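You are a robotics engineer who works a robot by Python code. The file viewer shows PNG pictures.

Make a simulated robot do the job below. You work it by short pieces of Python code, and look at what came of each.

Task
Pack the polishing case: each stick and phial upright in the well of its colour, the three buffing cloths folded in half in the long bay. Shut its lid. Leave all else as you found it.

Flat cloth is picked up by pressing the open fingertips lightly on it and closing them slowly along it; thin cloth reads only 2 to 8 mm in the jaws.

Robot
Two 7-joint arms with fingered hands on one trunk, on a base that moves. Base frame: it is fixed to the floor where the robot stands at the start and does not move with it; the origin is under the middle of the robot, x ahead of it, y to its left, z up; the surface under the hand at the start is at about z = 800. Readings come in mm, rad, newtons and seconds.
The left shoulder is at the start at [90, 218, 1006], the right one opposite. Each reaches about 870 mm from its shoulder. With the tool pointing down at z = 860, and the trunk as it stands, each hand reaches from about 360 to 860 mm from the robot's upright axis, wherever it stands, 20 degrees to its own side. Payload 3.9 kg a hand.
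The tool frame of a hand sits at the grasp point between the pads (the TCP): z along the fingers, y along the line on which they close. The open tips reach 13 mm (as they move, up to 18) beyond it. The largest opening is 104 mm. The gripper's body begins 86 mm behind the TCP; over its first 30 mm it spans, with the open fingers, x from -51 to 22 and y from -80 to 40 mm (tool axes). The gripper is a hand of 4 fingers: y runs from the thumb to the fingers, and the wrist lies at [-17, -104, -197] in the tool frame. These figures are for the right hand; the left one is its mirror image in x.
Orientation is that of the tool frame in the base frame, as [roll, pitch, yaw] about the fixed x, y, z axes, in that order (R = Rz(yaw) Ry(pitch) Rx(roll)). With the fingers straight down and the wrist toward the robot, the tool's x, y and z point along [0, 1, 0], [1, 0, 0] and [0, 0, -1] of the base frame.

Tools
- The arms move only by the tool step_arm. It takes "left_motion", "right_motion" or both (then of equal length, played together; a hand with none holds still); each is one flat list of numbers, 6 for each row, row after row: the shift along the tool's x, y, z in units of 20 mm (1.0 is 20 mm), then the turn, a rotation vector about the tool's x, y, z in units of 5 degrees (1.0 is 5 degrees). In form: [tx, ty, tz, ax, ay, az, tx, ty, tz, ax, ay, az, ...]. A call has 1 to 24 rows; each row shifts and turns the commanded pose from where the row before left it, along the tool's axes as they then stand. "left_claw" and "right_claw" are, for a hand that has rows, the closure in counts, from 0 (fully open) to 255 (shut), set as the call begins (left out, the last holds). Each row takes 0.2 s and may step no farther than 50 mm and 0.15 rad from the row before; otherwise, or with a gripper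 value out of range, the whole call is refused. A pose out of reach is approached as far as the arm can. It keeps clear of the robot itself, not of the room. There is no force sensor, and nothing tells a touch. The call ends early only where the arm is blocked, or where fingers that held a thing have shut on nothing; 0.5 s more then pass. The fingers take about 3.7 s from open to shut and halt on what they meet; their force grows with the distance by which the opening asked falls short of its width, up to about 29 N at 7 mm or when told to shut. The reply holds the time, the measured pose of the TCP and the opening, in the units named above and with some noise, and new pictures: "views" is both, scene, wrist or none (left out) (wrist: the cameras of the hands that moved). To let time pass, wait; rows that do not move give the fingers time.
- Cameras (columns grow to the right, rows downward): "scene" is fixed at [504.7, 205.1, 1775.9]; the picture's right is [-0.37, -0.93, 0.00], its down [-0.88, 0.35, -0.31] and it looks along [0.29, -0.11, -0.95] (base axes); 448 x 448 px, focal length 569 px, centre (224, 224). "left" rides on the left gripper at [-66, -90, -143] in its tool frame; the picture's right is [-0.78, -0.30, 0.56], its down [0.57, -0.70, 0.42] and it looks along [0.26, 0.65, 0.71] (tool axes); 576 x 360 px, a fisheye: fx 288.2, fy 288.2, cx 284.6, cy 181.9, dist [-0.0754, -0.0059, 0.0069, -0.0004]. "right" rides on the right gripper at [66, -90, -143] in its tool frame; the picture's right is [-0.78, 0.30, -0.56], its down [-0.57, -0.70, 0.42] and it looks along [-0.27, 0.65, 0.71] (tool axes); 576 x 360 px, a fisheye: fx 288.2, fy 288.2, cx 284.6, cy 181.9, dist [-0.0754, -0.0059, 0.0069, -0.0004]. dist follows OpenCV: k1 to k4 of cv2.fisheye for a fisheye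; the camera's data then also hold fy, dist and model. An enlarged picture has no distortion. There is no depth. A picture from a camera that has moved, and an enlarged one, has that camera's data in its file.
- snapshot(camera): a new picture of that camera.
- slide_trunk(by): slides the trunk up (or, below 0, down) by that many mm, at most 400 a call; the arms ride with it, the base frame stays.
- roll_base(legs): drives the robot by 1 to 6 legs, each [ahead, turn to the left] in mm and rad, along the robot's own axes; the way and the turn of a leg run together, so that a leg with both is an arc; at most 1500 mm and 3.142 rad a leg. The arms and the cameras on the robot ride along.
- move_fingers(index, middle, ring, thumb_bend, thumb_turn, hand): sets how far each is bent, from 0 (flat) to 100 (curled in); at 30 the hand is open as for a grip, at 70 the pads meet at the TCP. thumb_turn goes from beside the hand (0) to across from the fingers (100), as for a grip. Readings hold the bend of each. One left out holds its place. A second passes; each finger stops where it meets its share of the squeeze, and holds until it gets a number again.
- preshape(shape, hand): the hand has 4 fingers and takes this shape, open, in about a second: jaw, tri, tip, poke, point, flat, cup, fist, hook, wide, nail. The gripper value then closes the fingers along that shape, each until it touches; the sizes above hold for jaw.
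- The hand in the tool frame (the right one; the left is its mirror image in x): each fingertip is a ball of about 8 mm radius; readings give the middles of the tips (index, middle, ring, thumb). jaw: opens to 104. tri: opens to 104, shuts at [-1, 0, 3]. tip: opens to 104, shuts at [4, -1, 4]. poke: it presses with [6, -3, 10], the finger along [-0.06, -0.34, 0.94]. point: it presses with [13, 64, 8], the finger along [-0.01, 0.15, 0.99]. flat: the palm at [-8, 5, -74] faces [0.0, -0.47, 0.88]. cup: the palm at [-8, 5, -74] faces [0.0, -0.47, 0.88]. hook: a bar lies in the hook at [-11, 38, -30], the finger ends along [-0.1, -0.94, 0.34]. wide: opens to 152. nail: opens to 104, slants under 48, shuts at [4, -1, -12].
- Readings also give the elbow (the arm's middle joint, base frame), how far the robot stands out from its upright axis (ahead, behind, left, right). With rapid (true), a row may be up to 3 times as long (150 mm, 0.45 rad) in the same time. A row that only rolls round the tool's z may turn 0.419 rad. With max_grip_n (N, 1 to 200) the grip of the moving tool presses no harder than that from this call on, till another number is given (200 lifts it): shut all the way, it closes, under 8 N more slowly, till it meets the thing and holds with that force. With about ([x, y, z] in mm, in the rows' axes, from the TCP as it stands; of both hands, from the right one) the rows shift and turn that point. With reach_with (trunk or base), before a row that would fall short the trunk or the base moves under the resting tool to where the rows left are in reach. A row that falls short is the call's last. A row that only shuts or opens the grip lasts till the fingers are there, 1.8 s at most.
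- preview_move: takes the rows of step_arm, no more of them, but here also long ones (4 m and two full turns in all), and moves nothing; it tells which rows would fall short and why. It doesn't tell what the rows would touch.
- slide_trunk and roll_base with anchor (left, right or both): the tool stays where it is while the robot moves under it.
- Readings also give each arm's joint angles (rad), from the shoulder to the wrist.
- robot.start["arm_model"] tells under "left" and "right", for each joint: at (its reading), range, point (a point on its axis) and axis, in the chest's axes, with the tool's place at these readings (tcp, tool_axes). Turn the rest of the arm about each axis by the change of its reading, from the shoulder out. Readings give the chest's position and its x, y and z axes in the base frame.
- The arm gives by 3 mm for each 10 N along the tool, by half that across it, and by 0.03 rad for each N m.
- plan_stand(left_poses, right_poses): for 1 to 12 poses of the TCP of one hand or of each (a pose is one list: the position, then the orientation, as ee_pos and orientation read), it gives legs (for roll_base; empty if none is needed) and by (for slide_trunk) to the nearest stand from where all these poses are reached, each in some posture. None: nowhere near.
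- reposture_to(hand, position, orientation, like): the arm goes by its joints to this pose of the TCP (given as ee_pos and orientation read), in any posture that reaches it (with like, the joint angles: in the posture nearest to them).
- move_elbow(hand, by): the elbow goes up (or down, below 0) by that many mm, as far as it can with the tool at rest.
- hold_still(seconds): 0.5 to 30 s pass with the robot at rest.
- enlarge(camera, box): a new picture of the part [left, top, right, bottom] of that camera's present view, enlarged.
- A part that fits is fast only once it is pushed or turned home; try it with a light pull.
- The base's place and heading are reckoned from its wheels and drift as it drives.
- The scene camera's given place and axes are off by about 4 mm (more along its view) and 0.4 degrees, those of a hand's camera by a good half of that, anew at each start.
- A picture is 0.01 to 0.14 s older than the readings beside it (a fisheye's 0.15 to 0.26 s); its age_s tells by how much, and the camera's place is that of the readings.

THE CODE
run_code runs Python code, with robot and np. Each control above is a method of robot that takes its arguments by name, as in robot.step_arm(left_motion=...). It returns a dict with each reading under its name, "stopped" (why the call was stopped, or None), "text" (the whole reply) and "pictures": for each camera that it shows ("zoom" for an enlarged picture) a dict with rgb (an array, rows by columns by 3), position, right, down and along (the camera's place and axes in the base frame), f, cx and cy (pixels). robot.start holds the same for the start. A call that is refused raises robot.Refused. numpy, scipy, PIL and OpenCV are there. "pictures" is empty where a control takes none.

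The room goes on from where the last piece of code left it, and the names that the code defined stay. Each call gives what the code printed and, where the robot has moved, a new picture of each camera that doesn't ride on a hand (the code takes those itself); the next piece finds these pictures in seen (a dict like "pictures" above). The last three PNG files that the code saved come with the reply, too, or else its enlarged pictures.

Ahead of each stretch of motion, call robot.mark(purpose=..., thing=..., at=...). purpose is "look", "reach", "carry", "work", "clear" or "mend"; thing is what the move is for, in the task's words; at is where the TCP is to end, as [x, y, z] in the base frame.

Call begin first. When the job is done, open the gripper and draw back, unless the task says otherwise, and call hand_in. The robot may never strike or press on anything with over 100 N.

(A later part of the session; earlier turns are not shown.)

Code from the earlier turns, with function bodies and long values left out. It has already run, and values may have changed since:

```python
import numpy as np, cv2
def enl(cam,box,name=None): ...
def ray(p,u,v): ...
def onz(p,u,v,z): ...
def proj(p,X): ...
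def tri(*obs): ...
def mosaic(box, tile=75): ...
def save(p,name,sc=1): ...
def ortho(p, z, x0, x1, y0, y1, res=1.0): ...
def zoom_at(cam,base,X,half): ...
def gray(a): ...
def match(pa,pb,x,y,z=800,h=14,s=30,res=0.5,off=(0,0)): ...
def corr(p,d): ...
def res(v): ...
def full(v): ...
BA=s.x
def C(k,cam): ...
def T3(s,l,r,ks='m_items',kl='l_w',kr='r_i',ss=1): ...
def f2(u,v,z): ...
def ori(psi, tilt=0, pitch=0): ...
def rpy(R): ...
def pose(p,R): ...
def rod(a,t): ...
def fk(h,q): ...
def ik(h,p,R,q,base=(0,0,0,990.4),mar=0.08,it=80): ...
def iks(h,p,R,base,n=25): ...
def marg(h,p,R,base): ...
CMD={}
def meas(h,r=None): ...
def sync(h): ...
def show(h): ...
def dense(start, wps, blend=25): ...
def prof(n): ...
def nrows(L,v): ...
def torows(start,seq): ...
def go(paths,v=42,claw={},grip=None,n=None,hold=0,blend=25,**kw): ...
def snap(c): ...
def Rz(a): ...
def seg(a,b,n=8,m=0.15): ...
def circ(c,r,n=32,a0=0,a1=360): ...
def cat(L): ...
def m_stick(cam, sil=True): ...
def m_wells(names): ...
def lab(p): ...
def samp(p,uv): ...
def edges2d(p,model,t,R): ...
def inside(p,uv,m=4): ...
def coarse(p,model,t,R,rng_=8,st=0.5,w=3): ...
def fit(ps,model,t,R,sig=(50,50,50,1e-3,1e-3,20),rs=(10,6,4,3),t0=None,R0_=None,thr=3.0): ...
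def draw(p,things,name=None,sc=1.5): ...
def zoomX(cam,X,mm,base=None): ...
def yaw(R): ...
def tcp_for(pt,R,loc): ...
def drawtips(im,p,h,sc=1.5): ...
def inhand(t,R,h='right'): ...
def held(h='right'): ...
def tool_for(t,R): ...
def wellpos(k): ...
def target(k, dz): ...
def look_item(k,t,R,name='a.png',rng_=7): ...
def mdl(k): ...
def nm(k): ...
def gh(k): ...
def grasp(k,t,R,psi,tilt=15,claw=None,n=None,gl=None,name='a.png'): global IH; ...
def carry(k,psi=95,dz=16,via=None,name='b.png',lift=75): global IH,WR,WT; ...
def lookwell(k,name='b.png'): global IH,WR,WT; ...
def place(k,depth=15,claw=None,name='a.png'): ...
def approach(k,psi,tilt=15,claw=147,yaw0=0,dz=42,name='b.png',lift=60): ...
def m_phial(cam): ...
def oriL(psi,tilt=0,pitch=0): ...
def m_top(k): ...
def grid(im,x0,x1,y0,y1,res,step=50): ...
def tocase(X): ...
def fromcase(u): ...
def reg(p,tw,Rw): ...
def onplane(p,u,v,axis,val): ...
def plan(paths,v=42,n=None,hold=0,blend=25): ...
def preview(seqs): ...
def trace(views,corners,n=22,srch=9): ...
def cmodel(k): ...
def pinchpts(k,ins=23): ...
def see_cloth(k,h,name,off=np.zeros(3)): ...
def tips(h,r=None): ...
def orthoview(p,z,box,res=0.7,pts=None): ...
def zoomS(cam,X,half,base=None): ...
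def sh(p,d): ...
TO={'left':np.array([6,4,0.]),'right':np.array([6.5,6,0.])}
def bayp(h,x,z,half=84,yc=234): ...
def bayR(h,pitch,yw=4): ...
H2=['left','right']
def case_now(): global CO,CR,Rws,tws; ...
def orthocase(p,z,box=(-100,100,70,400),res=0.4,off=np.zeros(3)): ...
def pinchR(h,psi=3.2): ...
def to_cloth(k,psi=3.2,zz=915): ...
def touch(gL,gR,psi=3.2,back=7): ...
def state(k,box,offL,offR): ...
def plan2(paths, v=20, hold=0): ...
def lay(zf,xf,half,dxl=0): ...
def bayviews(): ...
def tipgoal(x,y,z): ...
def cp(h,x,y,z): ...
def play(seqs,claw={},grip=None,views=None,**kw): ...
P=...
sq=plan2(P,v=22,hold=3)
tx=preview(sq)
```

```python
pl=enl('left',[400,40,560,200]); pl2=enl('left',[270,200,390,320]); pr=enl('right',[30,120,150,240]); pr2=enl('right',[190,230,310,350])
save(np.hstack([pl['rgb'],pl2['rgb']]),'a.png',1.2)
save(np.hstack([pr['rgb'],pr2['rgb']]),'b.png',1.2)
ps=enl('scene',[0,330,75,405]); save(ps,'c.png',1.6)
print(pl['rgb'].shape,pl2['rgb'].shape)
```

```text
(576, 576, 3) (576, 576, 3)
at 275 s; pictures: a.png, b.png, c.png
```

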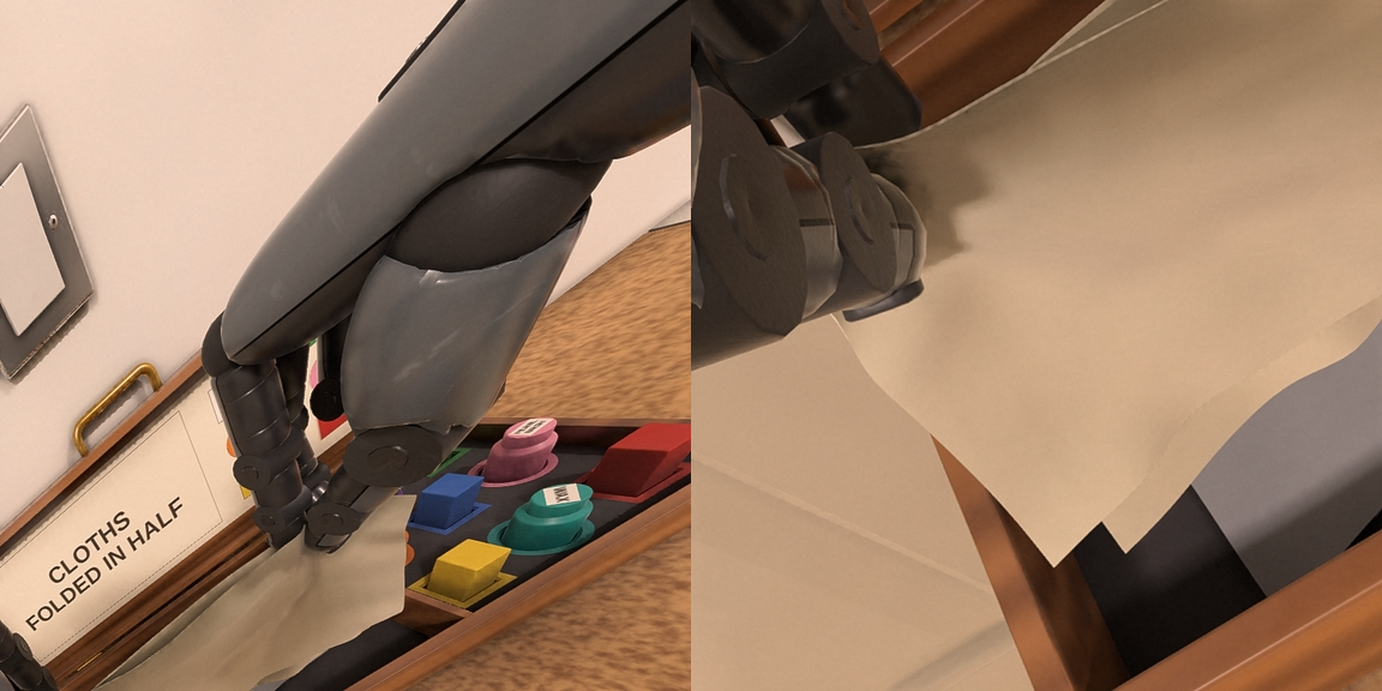

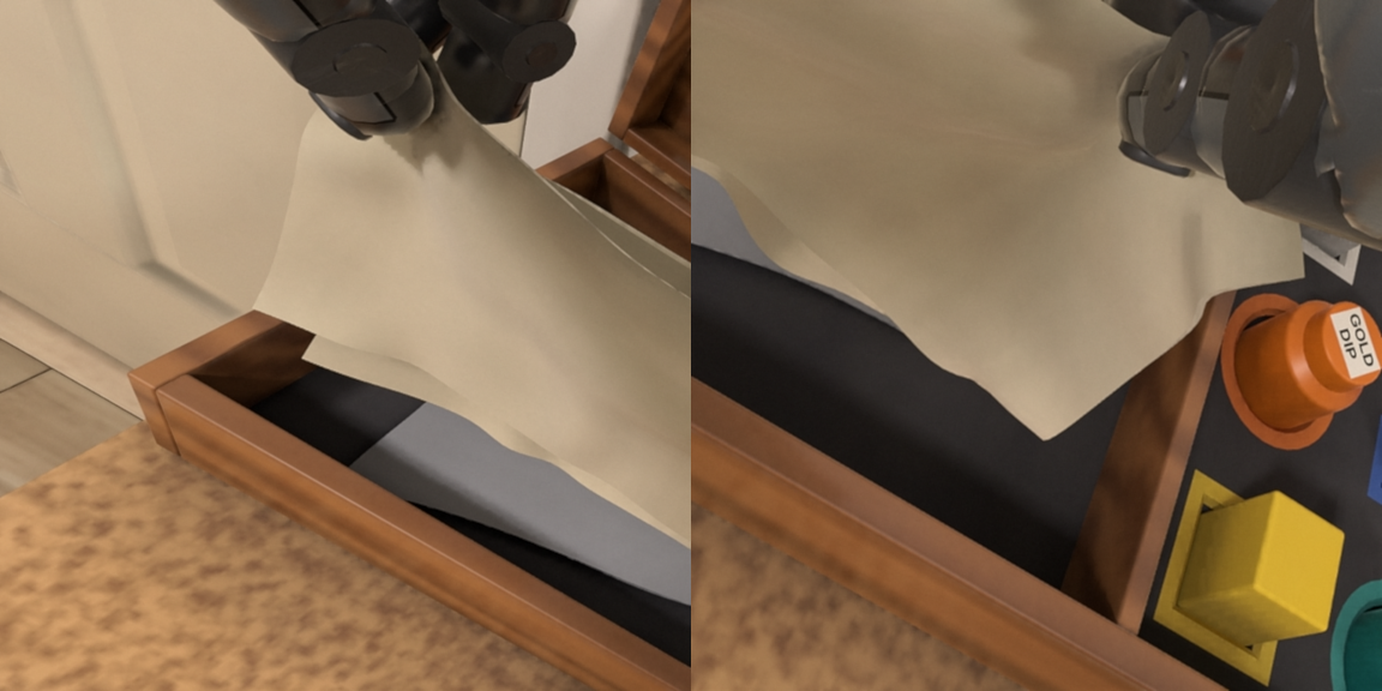

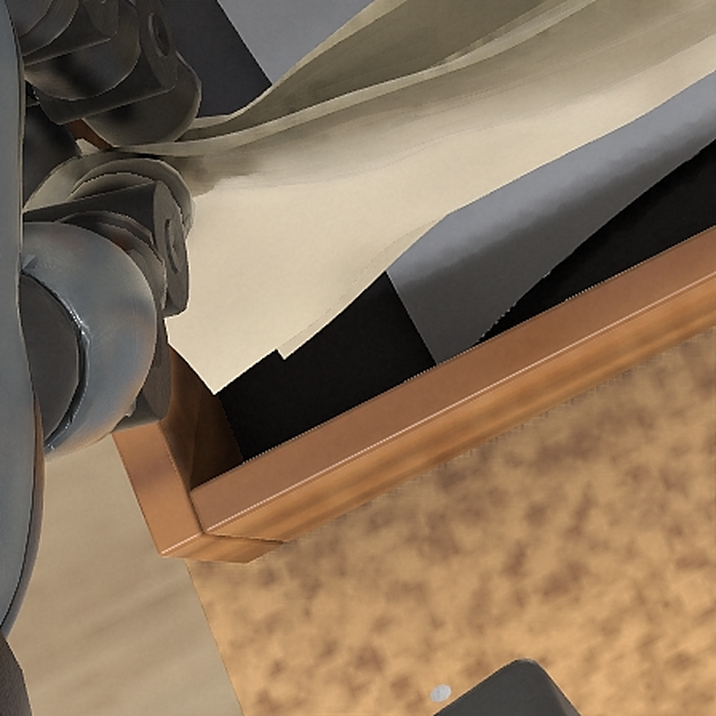

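```python
OFF={'left':np.array([4,-1,0.5]),'right':np.array([4,6.5,-4.7])}
def sh(p,h):
    q=dict(p); q['position']=np.array(p['position'])-OFF[h]; return q
for nm,a,b in [('Lnear',(pl2,303.3,472.5),(pr,210.8,257.5)),('Lfar',(pl2,362.5,460.8),(pr,252.5,298.3)),('Rnear',(pl,335.8,508.3),(pr2,295,366.7)),('Rcrease',(pl,346.7,412.5),(pr2,511.7,230.8))]:
    X,e=tri((sh(a[0],'left'),a[1],a[2]),(sh(b[0],'right'),b[1],b[2])); print(nm,tocase(X),e)
for h in H2: print(h,np.array([tocase(t-TO[h]) for t in tips(h)]))
S_=corr(mosaic([0,215,225,440]),BA[:6])
save(orthocase(S_,824),'a.png',1.2)
```

```text
Lnear [-85.05 351.14 926.57] [0.0, 0.0]
Lfar [-80.88 345.42 907.09] [0.1, 0.1]
Rnear [-87.41 150.15 933.39] [0.6, 0.6]
Rcrease [ -80.82  150.67 1002.3 ] [0.4, 0.4]
left [[-54.47 326.87 994.15]
 [-54.74 345.56 994.39]
 [-68.16 334.38 993.71]]
right [[-58.68 183.11 995.34]
 [-58.72 165.78 994.85]
 [-67.38 174.55 995.23]]
at 275 s; pictures: a.png
```

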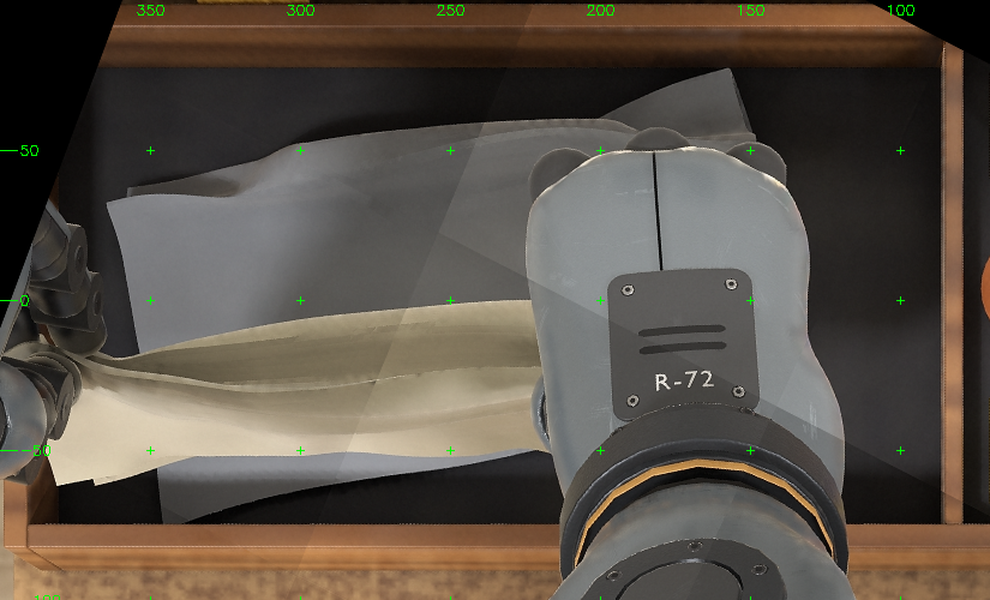

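```python
def two(x,z,pi,yc,half,yw=4): return {h:(cp(h,x,yc+(half if h=='left' else -half),z),bayR(h,pi,yw)) for h in H2}
def path(W): return {h:[w[h] for w in W] for h in H2}
W=[two(-100,945,8,205,79.5),two(-124,903,10,182,79.5),two(-160,886,10,178,79.5),two(-215,856,12,178,79.5),two(-255,829,14,178,79.5)]
sq=plan2(path(W),v=22,hold=2); tx=preview(sq); print(len(sq['left']),tx[:300])
assert 'every row' in tx
robot.mark(purpose='mend',thing='beige buffing cloth',at=list(map(float,W[-1]['right'][0])))
try: r=play(sq)
except RuntimeError as e: print(e)
save(np.hstack([snap('left')['rgb'],snap('right')['rgb']]),'c.png',1.3)
S_=corr(mosaic([50,280,275,448]),BA[:6]); save(S_,'a.png',0.8)
```

```text
18 every row is in reach
left fingertips at the last pose, as now bent (base frame): [[506.0, 342.0, 825.0], [504.0, 360.0, 825.0], [479.0, 381.0, 889.0], [491.0, 349.0, 822.0]]
right fingertips at the last pose, as now bent (base frame): [[516.0, 201.0, 824.0], [517.0, 183.0, 823.0], [499.0, 159.0, 88
left t 279.0 pos [498.9 349.4 827.7] err [-0.48  0.41 -1.3 ] rot [-0.01  0.27 -0.2 ] w 0.0 q [ 0.02  1.68 -0.83  2.28 -0.27 -0.49  1.77] elbow [89.0, 515.9, 1167.2]  
right t 279.0 pos [514. 194. 827.] err [-0.54  1.33 -2.  ] rot [-0.02 -0.19 -0.11] w 0.0 q [ 1.57  0.31 -1.95  2.01  0.52 -1.55  2.41] elbow [513.1, -122.1, 1160.9]
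at 279 s; pictures: scene, c.png, a.png
```

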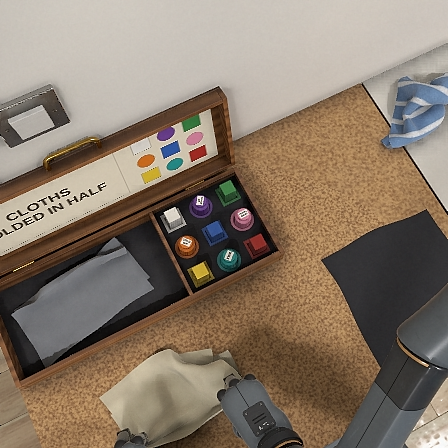

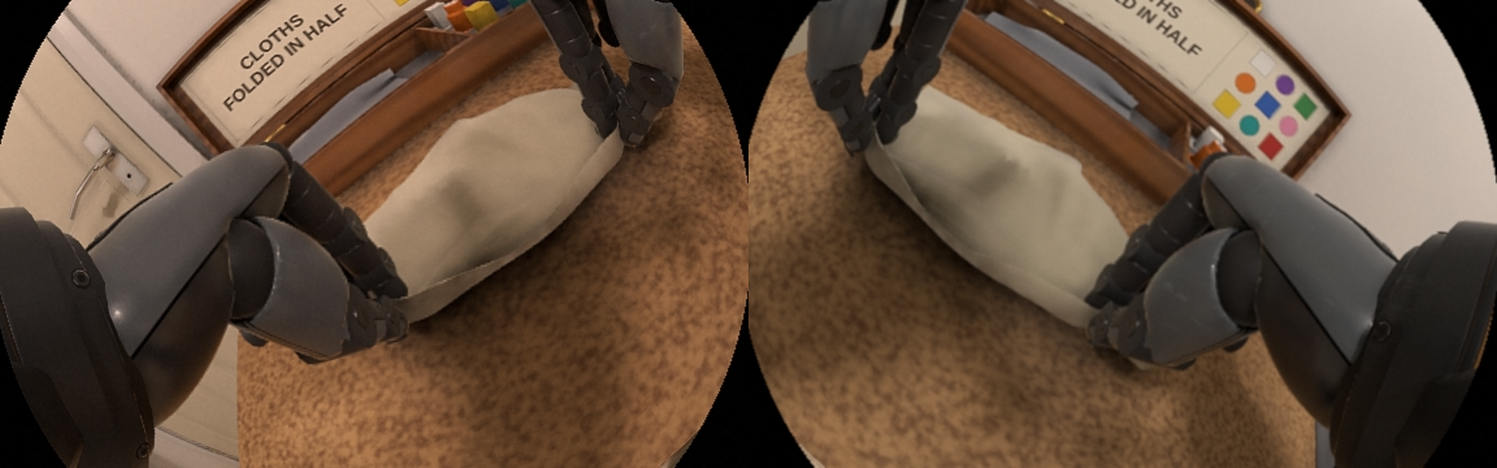

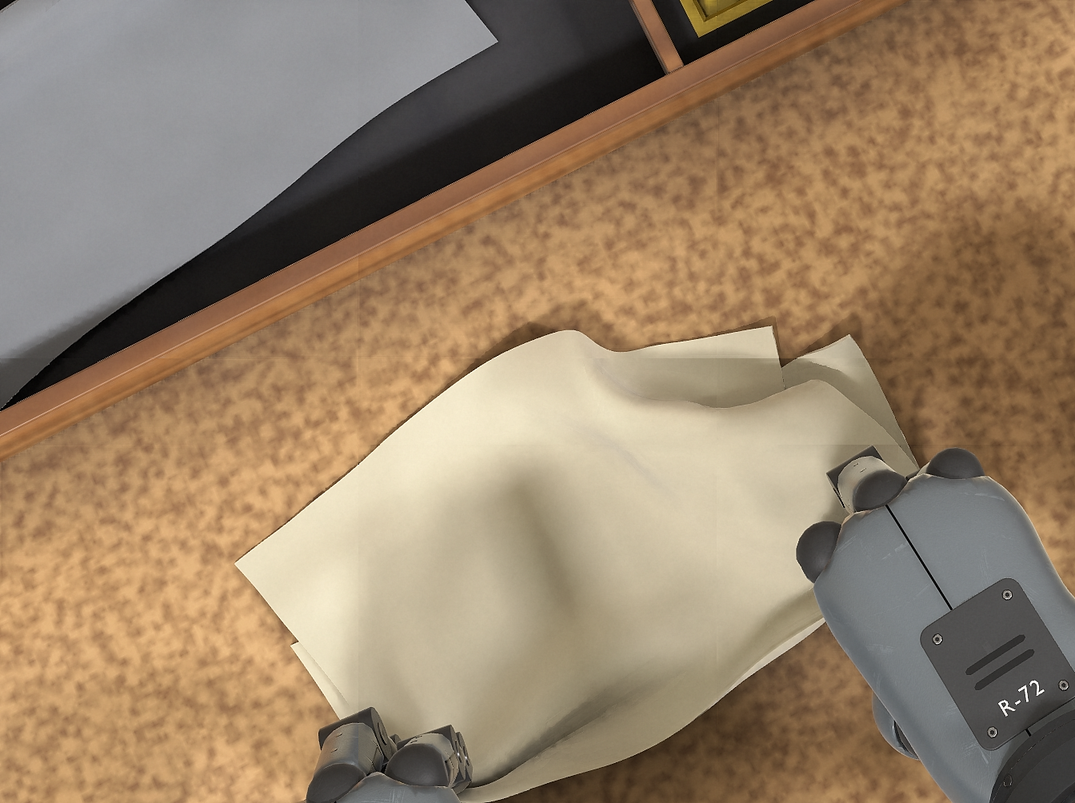

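```python
robot.mark(purpose='mend',thing='beige buffing cloth',at=list(map(float,cp('right',-215,110,862))))
r=play({h:[CMD[h]]*2 for h in H2},claw={h:143 for h in H2})
P={'left':[(cp('left',-250,258,858),pinchR('left',5)),(cp('left',-225,266,866),pinchR('left',5))],
   'right':[(cp('right',-250,99,858),pinchR('right',5)),(cp('right',-225,104,866),pinchR('right',5))]}
r=go(P,v=20,hold=2,blend=12)
S_=corr(mosaic([50,298,275,448]),BA[:6]); save(orthocase(S_,811,box=(-300,-90,40,320),res=0.3),'a.png')
pl1=zoomX('left',fromcase([-175,170,810]),130); pr1=zoomX('right',fromcase([-175,200,810]),130)
save(orthocase(pl1,811,box=(-300,-90,40,320),res=0.3,off=OFF['left']),'b.png')
save(orthocase(pr1,811,box=(-300,-90,40,320),res=0.3,off=OFF['right']),'c.png')
```

```text
left t 280.4 pos [498.9 349.4 827.8] err [-0.48  0.41 -1.2 ] rot [ 0.05  0.33 -0.2 ] w 46.0 q [ 0.03  1.68 -0.83  2.28 -0.26 -0.49  1.77] elbow [89.0, 515.9, 1167.2]  
right t 280.4 pos [514.1 194.1 827.1] err [-0.44  1.43 -1.9 ] rot [-0.02 -0.19 -0.11] w 45.0 q [ 1.58  0.31 -1.95  2.01  0.52 -1.55  2.41] elbow [513.1, -122.1, 1160.9]  
left t 282.5 pos [528.  360.  865.4] err [-0.47 -0.22 -0.6 ] rot [ 0.11  0.08 -0.13] w 46.0 q [ 0.47  1.69 -0.96  2.35  0.64 -0.7   1.12] elbow [126.1, 517.9, 1184.0]  
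right t 282.5 pos [543.1 201.9 863.6] err [-0.81  0.99 -2.4 ] rot [ 0.25 -0.46 -0.28] w 44.9 q [ 1.62  0.44 -1.77  1.97  0.82 -1.38  2.13] elbow [520.1, -149.0, 1188.0]
at 283 s; pictures: scene, a.png, b.png, c.png
```

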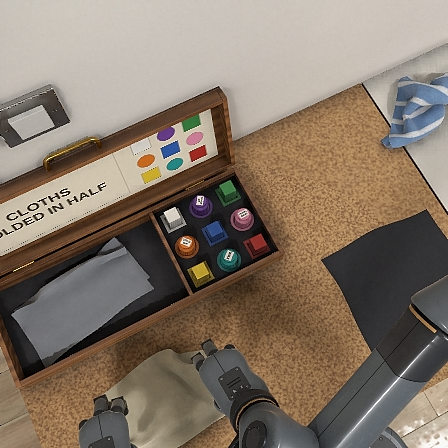

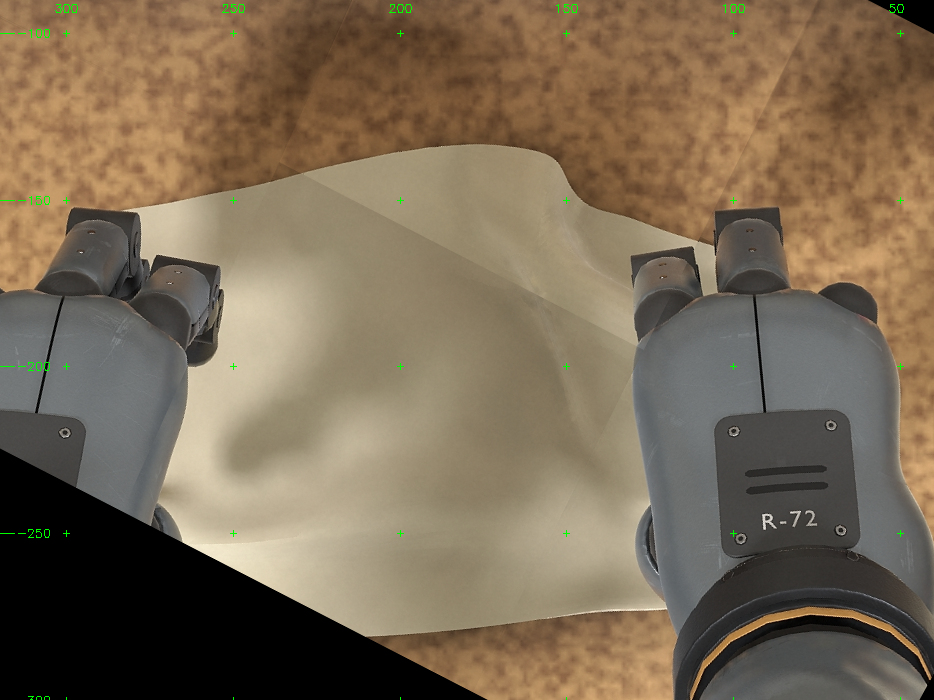

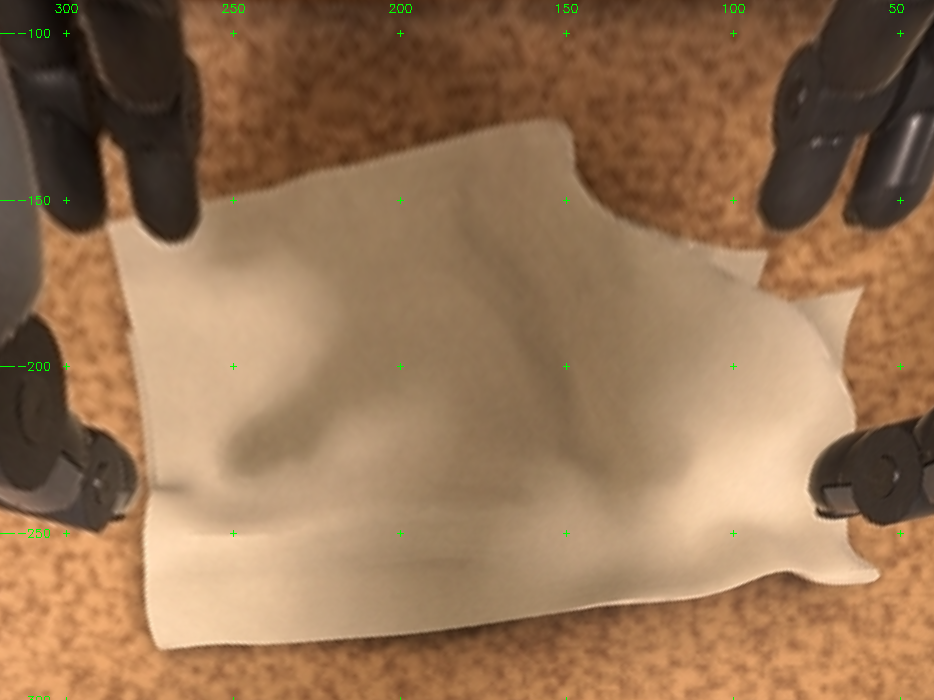

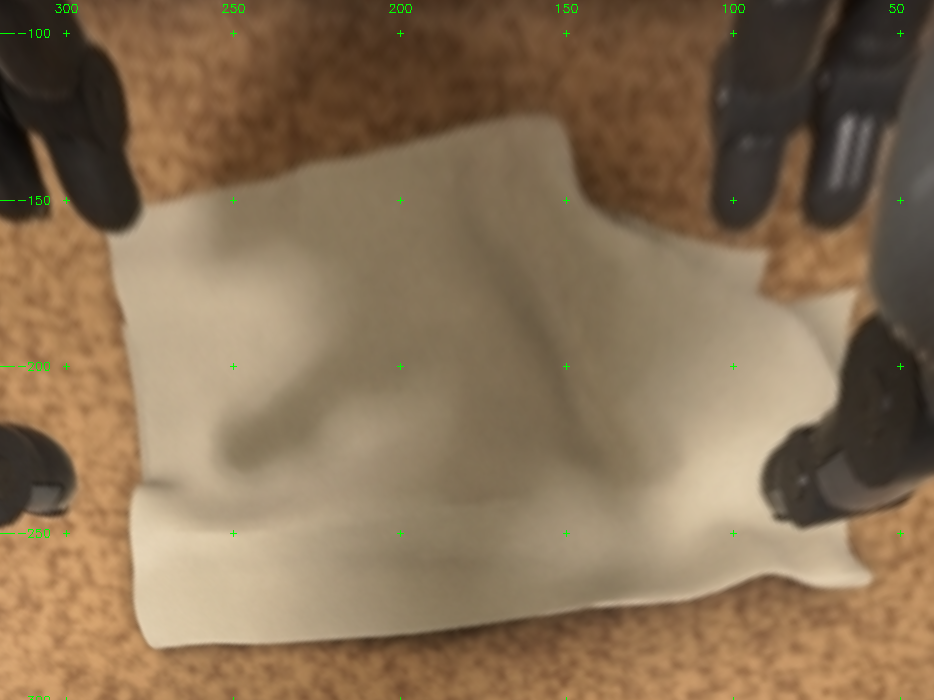

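```python
def Lp(x,y,z,pi=0.4,psi=3): return (cp('left',x,y,z),oriL(psi,0,pi))
Wl=[Lp(-165,195,862),Lp(-148,180,840),Lp(-148,180,812.5)]
Wl2=[Lp(-165,180,880),Lp(-240,180,965,-6),Lp(-325,180,920,-12),Lp(-372,180,855,-12)]
sq=plan({'left':Wl+Wl2,'right':[(cp('right',-205,15,880),pinchR('right',5))]},v=45)
print(len(sq['left'])); print(preview(sq)[:500])
```

```text
14
left hand would fall short: row 11, 14 (row 11: joint 4, 6 at its end (1 is at the shoulder); short by 42.0 mm and 0.052 rad; another posture of the arm reaches the last pose; with reach_with the robot looks for a place from which the rows are in reach)
left fingertips at the last pose, as now bent (base frame): [[419.0, 253.0, 844.0], [418.0, 274.0, 844.0], [392.0, 291.0, 909.0], [358.0, 260.0, 858.0]]
right fingertips at the last pose, as now bent (base frame): [[600.0, 129.0, 875.0], [604.0,
at 283 s; pictures: scene
```

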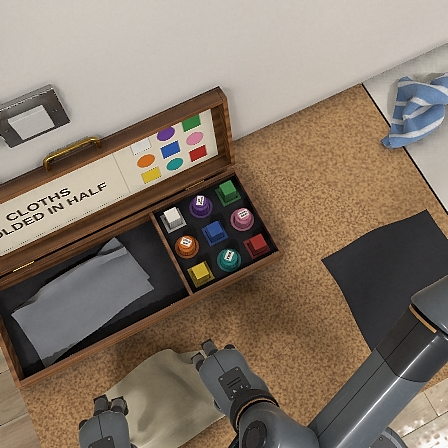

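```python
for ps in [(-15,-25,-25),(-22,-32,-32),(-28,-40,-40)]:
  for psi in [3,-15,20]:
    Wl2=[Lp(-165,180,880,ps[0]*0.4),Lp(-240,180,960,ps[0],(psi+3)/2),Lp(-325,180,915,ps[1],psi),Lp(-372,180,855,ps[2],psi)]
    sq=plan({'left':Wl+Wl2,'right':[(cp('right',-205,15,880),pinchR('right',5))]},v=45)
    print(ps,psi,len(sq['left']),preview(sq).split('\n')[0][:200])
```

```text
(-15, -25, -25) 3 14 left hand would fall short: row 12, 13 (row 12: joint 4, 6 at its end (1 is at the shoulder); short by 26.0 mm and 0.0 rad; another posture of the arm reaches the last pose; with reach_with the robot 
(-15, -25, -25) -15 14 left hand would fall short: row 12, 13 (row 12: joint 4, 6 at its end (1 is at the shoulder); short by 11.0 mm and 0.0 rad; another posture of the arm reaches the last pose; with reach_with the robot 
(-15, -25, -25) 20 14 left hand would fall short: row 12, 13, 14 (row 12: joint 4, 6 at its end (1 is at the shoulder); short by 39.0 mm and 0.017 rad; another posture of the arm reaches the last pose; with reach_with the 
(-22, -32, -32) 3 14 every row is in reach
(-22, -32, -32) -15 14 every row is in reach
(-22, -32, -32) 20 14 left hand would fall short: row 13 (row 13: joint 4, 6 at its end (1 is at the shoulder); short by 9.0 mm and 0.0 rad; the last pose is in reach with the trunk moved by -100.0 mm; with reach_with the 
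(-28, -40, -40) 3 14 every row is in reach
(-28, -40, -40) -15 14 every row is in reach
(-28, -40, -40) 20 14 every row is in reach
at 283 s; pictures: scene
```

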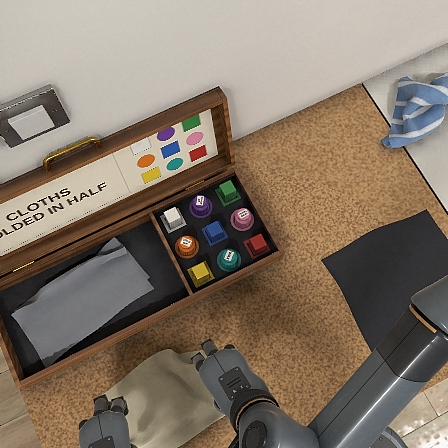

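```python
robot.mark(purpose='mend',thing='beige buffing cloth',at=list(map(float,Wl[-1][0])))
sq=plan({'left':[Lp(-160,190,864),Lp(-149,181,838),Lp(-149,181,820)],'right':[(cp('right',-212,35,875),pinchR('right',5)),(cp('right',-205,12,880),pinchR('right',5))]},v=26,blend=20)
sq['right']=(sq['right'][1:]+[sq['right'][-1]])
sq['left']+= [Lp(-149,181,815.5),Lp(-149,181,812.8),Lp(-149,181,812.8)]; sq['right']+=[sq['right'][-1]]*3
print([round(float(tocase(a[0])[1]-tocase(b[0])[1])) for a,b in zip(sq['left'],sq['right'])])
r=play(sq,claw={'left':163})
print(np.array([tocase(t-TO['left']) for t in tips('left')]))
save(zoomX('right',fromcase([-150,180,815]),45),'a.png',1.4)
save(zoomX('left',fromcase([-150,175,812]),45),'b.png',1.4)
```

```text
[170, 172, 169, 166, 164, 165, 167, 167, 167, 167, 167]
left t 285.1 pos [611.8 282.3 815.8] err [-0.18 -0.29  3.  ] rot [-0.12  0.02 -0.01] w 37.4 q [ 0.65  1.16 -1.09  2.07  0.5  -0.98  1.14] elbow [222.9, 491.1, 1070.9]  
right t 285.1 pos [571.1 111.7 877.9] err [-1.2   0.55 -2.1 ] rot [ 0.26 -0.57 -0.28] w 44.9 q [ 1.61  0.76 -1.83  2.2   0.73 -1.31  2.08] elbow [520.0, -240.1, 1211.1]  
[[-123.9   169.9   812.69]
 [-121.53  189.12  813.06]
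 [-177.36  182.05  812.81]]
at 285 s; pictures: scene, a.png, b.png
```

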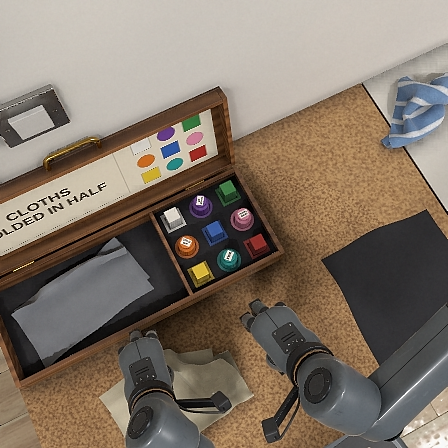

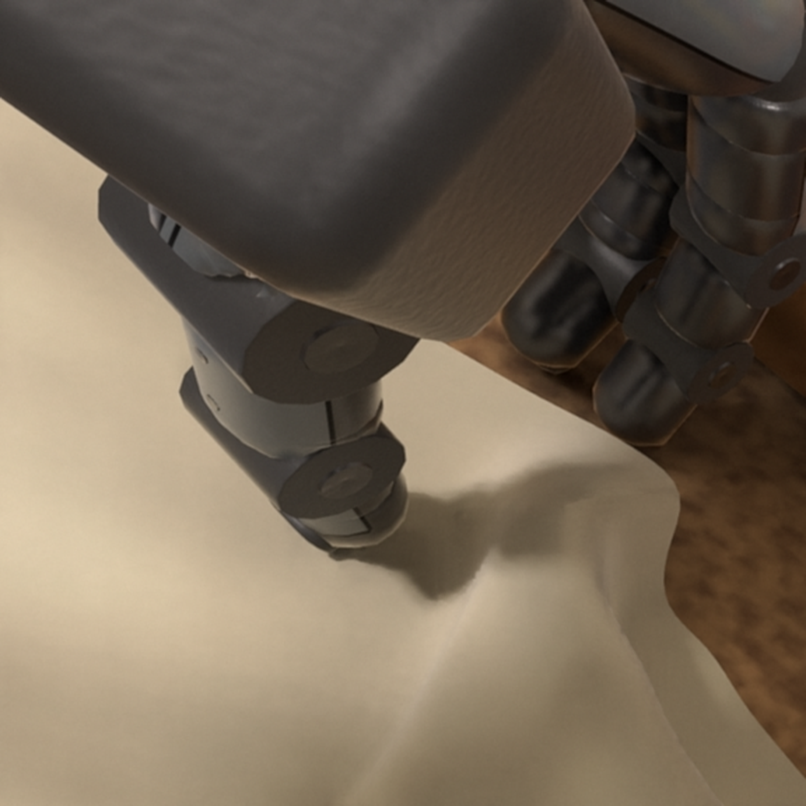

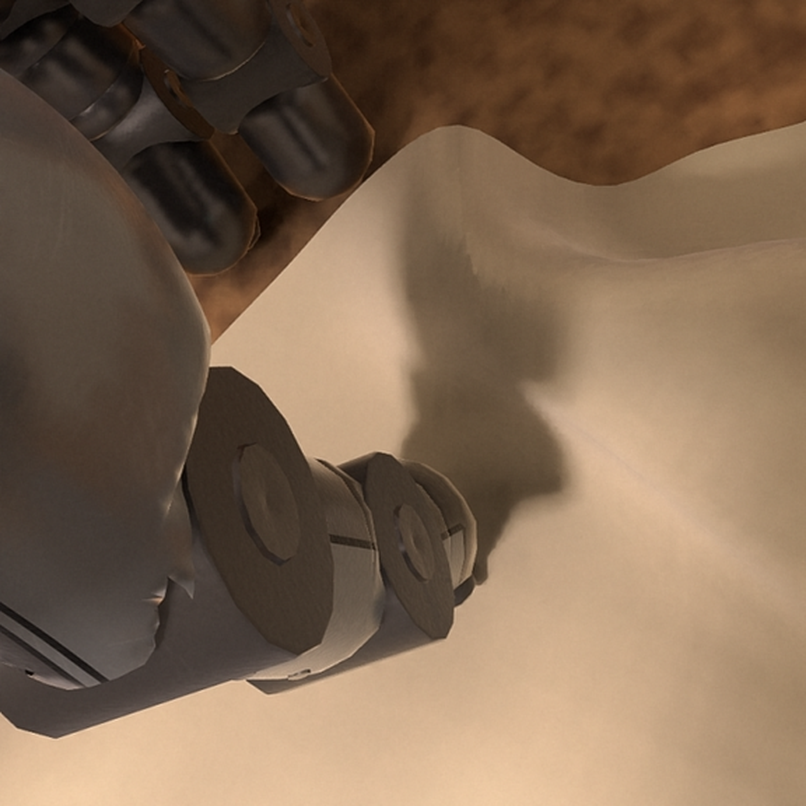

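```python
robot.mark(purpose='mend',thing='beige buffing cloth',at=list(map(float,Lp(-165,180,875)[0])))
r=play({'left':[Lp(-149,181,813.5)]*2},claw={'left':255})
try: r=go({'left':[Lp(-151,181,835,-1),Lp(-165,180,875,-9)]},v=16,hold=2)
except RuntimeError as e: print(e)
save(zoomX('right',fromcase([-170,170,835]),100),'a.png',1.4)
save(snap('left'),'b.png',1.6)
```

```text
left t 288.2 pos [610.8 282.7 814.1] err [-1.18  0.11  0.6 ] rot [-0.12  0.02 -0.01] w 0.0 q [ 0.64  1.16 -1.09  2.07  0.5  -0.97  1.15] elbow [222.1, 491.0, 1069.9]  
left t 290.2 pos [595.7 280.8 873.7] err [-0.44  0.68 -1.3 ] rot [ 0.1   0.32 -0.24] w 0.0 q [ 0.79  1.23 -1.01  2.15  0.88 -1.18  1.02] elbow [238.1, 497.1, 1108.1]
at 291 s; pictures: scene, a.png, b.png
```

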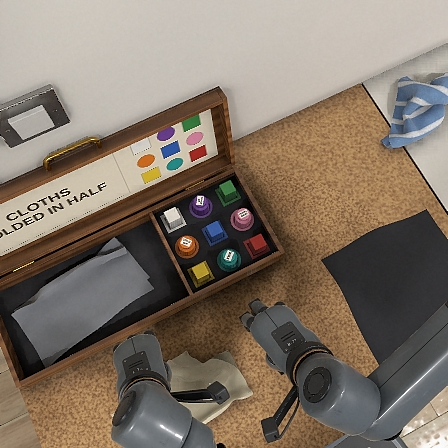

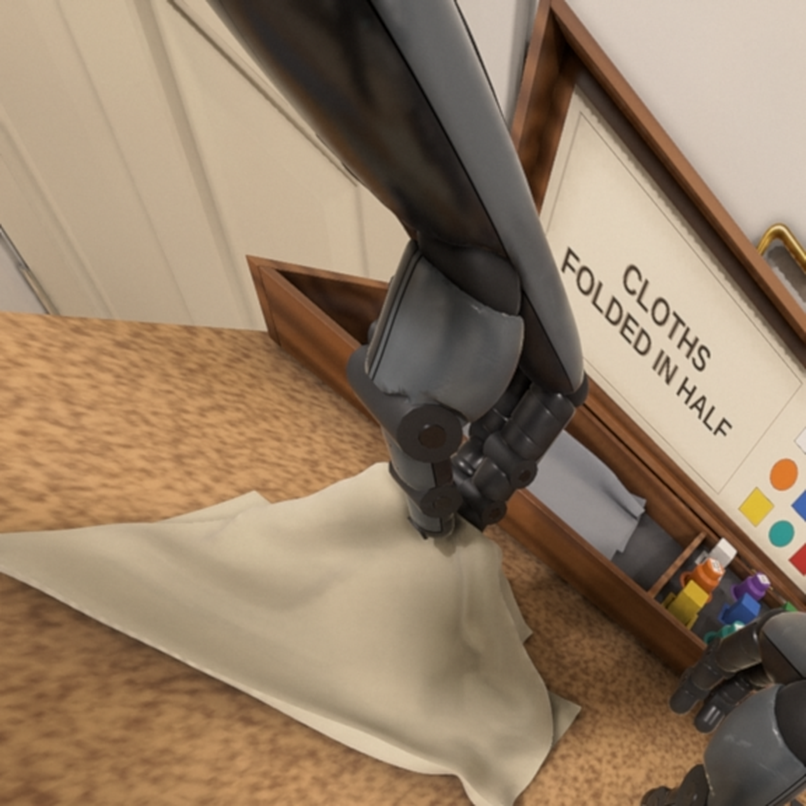

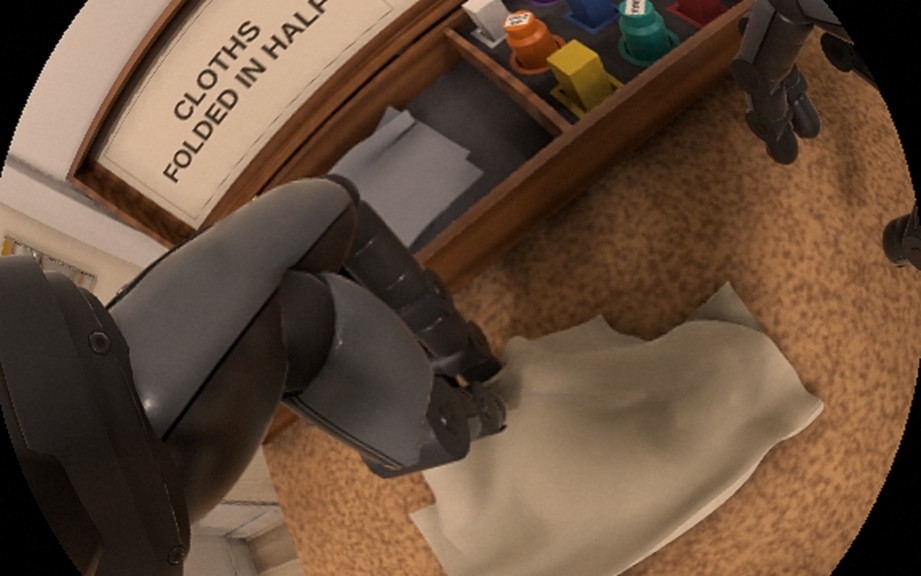

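```python
Wl2=[Lp(-200,180,925,-17),Lp(-255,180,948,-24),Lp(-325,180,915,-32),Lp(-380,180,850,-34)]
robot.mark(purpose='mend',thing='beige buffing cloth',at=list(map(float,Wl2[-1][0])))
sq=plan2({'left':Wl2},v=24,hold=2); tx=preview(sq); print(len(sq['left']),tx[:200]); assert 'every row' in tx
try: r=play(sq)
except RuntimeError as e: print(e)
save(snap('right'),'a.png',1.8)
save(snap('left'),'b.png',1.8)
S_=corr(mosaic([50,298,275,448]),BA[:6]); save(orthocase(S_,811,box=(-300,-90,40,320),res=0.3),'c.png')
```

```text
16 every row is in reach
left fingertips at the last pose, as now bent (base frame): [[379.0, 254.0, 848.0], [376.0, 272.0, 851.0], [413.0, 293.0, 906.0], [367.0, 260.0, 857.0]]
left t 294.4 pos [381.6 260.9 849.5] err [-0.46  0.6  -0.5 ] rot [ 0.04  0.3  -0.07] w 0.0 q [-0.02  0.72 -0.36  2.51  0.72 -2.01  0.72] elbow [110.8, 412.2, 933.0]
at 294 s; pictures: scene, a.png, b.png, c.png
```

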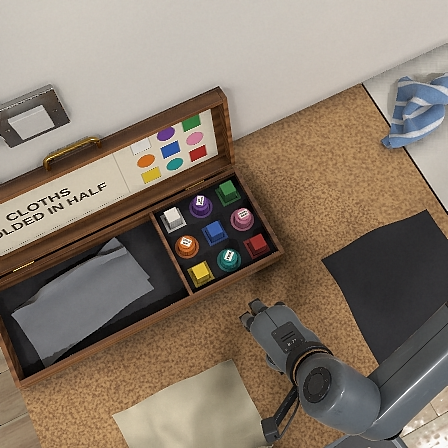

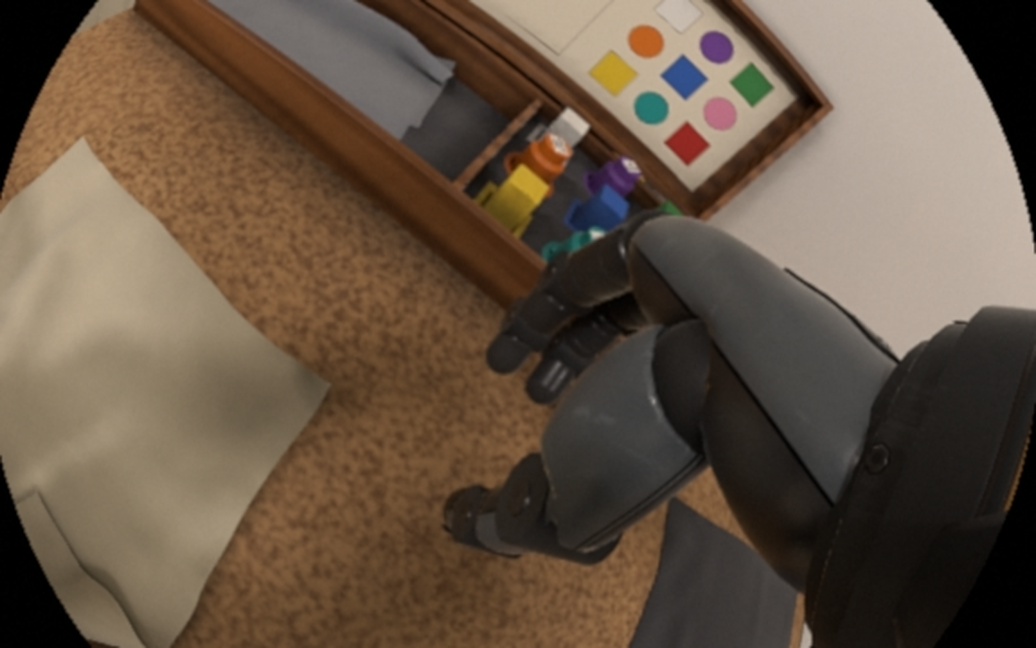

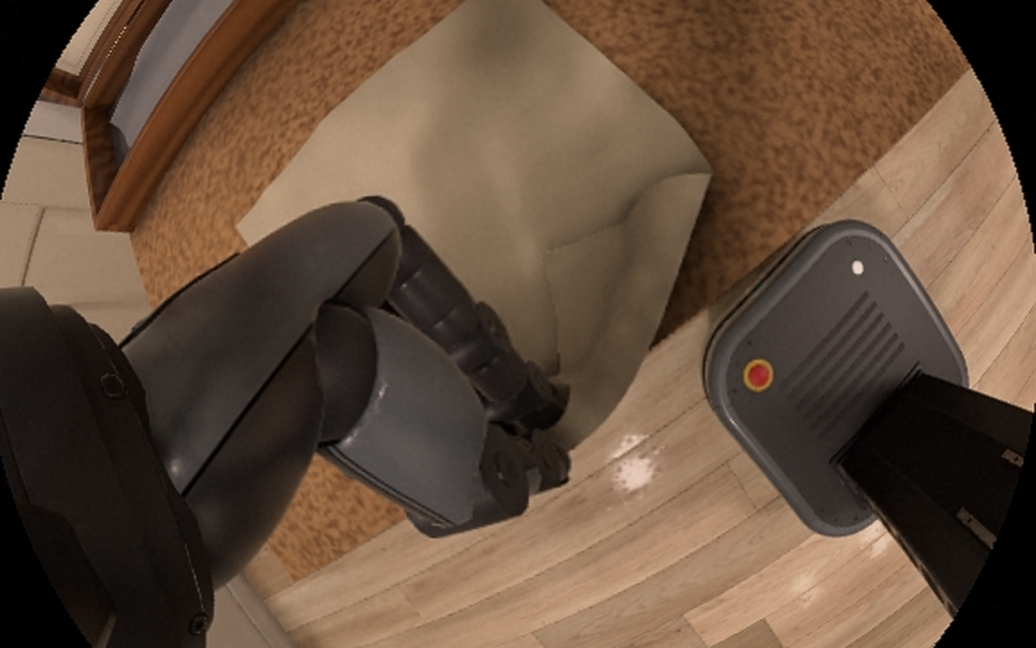

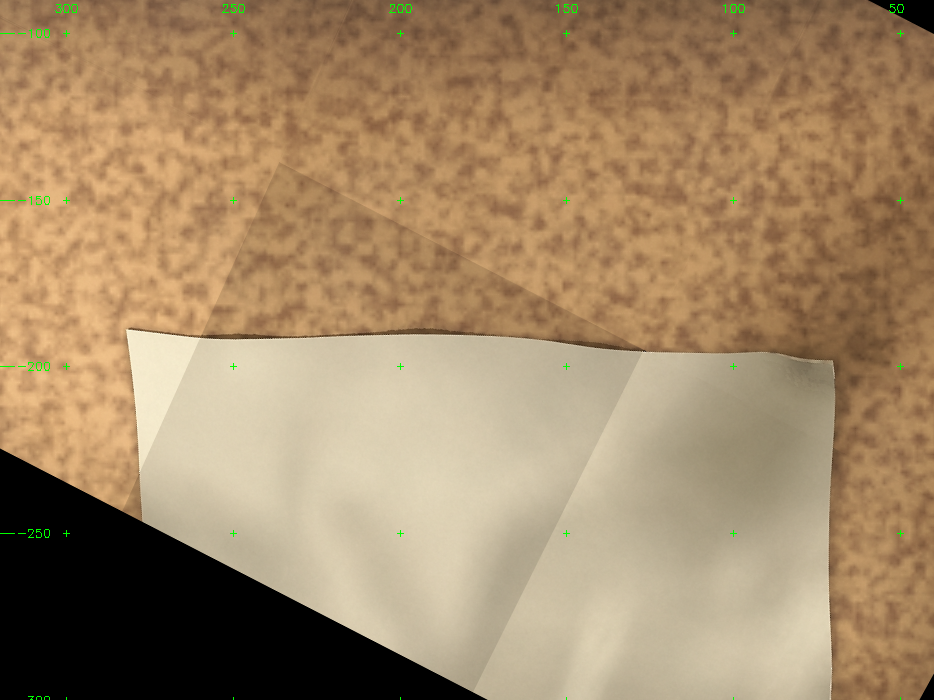

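```python
robot.mark(purpose='mend',thing='beige buffing cloth',at=list(map(float,cp('right',-217.5,89,815))))
r=play({'left':[CMD['left']]*2},claw={'left':143})
eL=cp('left',-213,263,832); eR=cp('right',-217.5,89,834)
P={'left':[Lp(-365,190,885,-30),Lp(-270,250,880,-12,0),(eL+[0,0,22],pinchR('left',3)),(eL,pinchR('left',3))],
   'right':[(cp('right',-206,20,880),pinchR('right',5)),(cp('right',-212,62,872),pinchR('right',4)),(eR+[0,0,18],pinchR('right',3)),(eR,pinchR('right',3))]}
sq=plan2(P,v=34,hold=2); tx=preview(sq); print(len(sq['left']),tx[:200]); assert 'every row' in tx
r=play(sq)
pl1=zoomX('left',fromcase([-200,220,810]),100); pr1=zoomX('right',fromcase([-200,130,810]),100)
bx=(-280,-150,40,320)
save(np.vstack([orthocase(pl1,810,box=bx,res=0.3,off=OFF['left']),orthocase(pr1,810,box=bx,res=0.3,off=OFF['right'])]),'a.png')
for h in H2: print(h,np.array([tocase(t-TO[h]) for t in tips(h)]))
```

```text
left t 295.8 pos [381.7 261.1 849.4] err [-0.36  0.8  -0.6 ] rot [ 0.04  0.3  -0.07] w 46.0 q [-0.02  0.72 -0.36  2.51  0.72 -2.01  0.72] elbow [110.8, 412.2, 933.0]  
12 left hand would fall short: row 1, 2 (row 1: joint 4, 6 at its end (1 is at the shoulder); short by 9.0 mm and 0.017 rad; another posture of the arm reaches the last pose; with reach_with the robot lo
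Traceback (most recent call last):
  File "code114", line 7, in <module>
    sq=plan2(P,v=34,hold=2); tx=preview(sq); print(len(sq['left']),tx[:200]); assert 'every row' in tx
                                                                                     ^^^^^^^^^^^^^^^^^
AssertionError
at 296 s; pictures: scene
```

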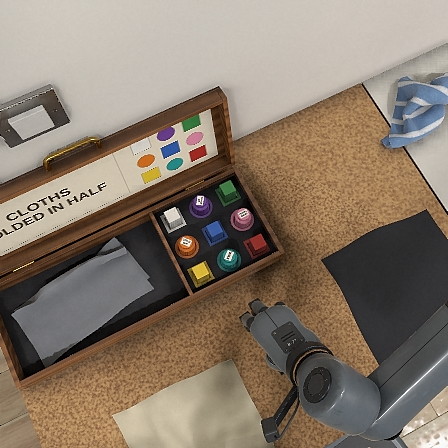

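```python
P={'left':[Lp(-350,188,878,-33),Lp(-265,245,875,-16,0),(eL+[0,0,22],pinchR('left',3)),(eL,pinchR('left',3))],
   'right':[(cp('right',-206,16,880),pinchR('right',5)),(cp('right',-212,62,872),pinchR('right',4)),(eR+[0,0,18],pinchR('right',3)),(eR,pinchR('right',3))]}
sq=plan2(P,v=34,hold=2); tx=preview(sq); print(len(sq['left']),tx[:200]); assert 'every row' in tx
r=play(sq)
pl1=zoomX('left',fromcase([-200,220,810]),100); pr1=zoomX('right',fromcase([-200,130,810]),100)
bx=(-280,-150,40,320)
save(np.vstack([orthocase(pl1,810,box=bx,res=0.3,off=OFF['left']),orthocase(pr1,810,box=bx,res=0.3,off=OFF['right'])]),'a.png')
for h in H2: print(h,np.array([tocase(t-TO[h]) for t in tips(h)]))
```

```text
12 every row is in reach
left fingertips at the last pose, as now bent (base frame): [[571.0, 348.0, 828.0], [571.0, 369.0, 828.0], [533.0, 389.0, 885.0], [508.0, 359.0, 828.0]]
right fingertips at the l
left t 298.6 pos [540.2 359.2 830.9] err [-0.49  0.86 -1.1 ] rot [0.12 0.19 0.1 ] w 45.9 q [-0.05  0.85 -0.25  2.21  0.56 -1.18  0.43] elbow [97.0, 439.1, 961.9]  
right t 298.6 pos [552.2 187.7 831.5] err [-0.56  1.03 -2.5 ] rot [ 0.03 -0.26  0.23] w 44.9 q [ 1.57  0.43 -1.83  1.94  0.76 -1.35  2.17] elbow [521.2, -153.1, 1174.0]  
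left [[-183.18  250.37  826.69]
 [-181.64  271.12  827.33]
 [-245.16  267.85  828.69]]
right [[-186.66  100.74  828.17]
 [-186.17   80.45  827.76]
 [-249.53   89.71  827.83]]
at 299 s; pictures: scene, a.png
```

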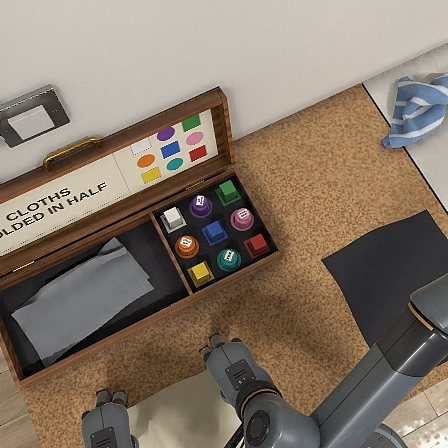

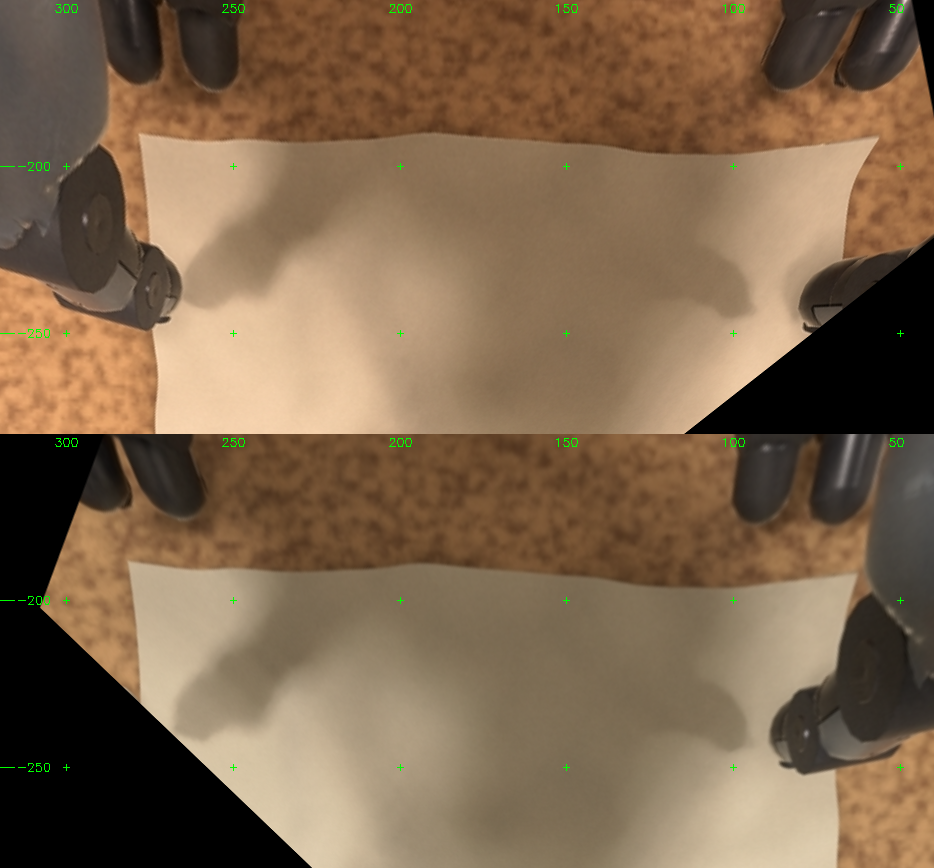

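```python
RL=oriL(1,0,0.2); RR=ori(6,0,-1.2)
gL=cp('left',-213.5,258.5,812.3); gR=cp('right',-216.5,89,815)
robot.mark(purpose='mend',thing='beige buffing cloth',at=list(map(float,gR)))
r=go({'left':[(gL+[0,0,8],RL),(gL,RL)],'right':[(gR+[0,0,8],RR),(gR,RR)]},v=9,blend=4,hold=2)
for h in H2: print(h,np.array([tocase(t-TO[h]) for t in tips(h)]))
save(np.hstack([zoomX('left',fromcase([-205,258,810]),50)['rgb'],zoomX('right',fromcase([-210,89,810]),50)['rgb']]),'a.png',1.1)
```

```text
left t 300.3 pos [540.1 354.2 814.8] err [-0.51  0.39  2.5 ] rot [ 0.23 -0.12 -0.13] w 46.0 q [-0.06  0.82 -0.29  2.19  0.48 -1.16  0.46] elbow [94.9, 432.2, 955.0]  
right t 300.3 pos [553.5 188.1 816.1] err [-0.25  1.34  1.1 ] rot [ 0.48 -0.72 -0.43] w 45.5 q [ 1.53  0.41 -1.84  1.89  0.76 -1.34  2.18] elbow [520.0, -151.0, 1161.9]  
left [[-183.33  246.35  810.64]
 [-182.67  267.86  810.32]
 [-244.52  260.5   811.03]]
right [[-185.11  100.14  812.23]
 [-186.11   79.74  811.49]
 [-248.26   90.92  813.04]]
at 300 s; pictures: scene, a.png
```

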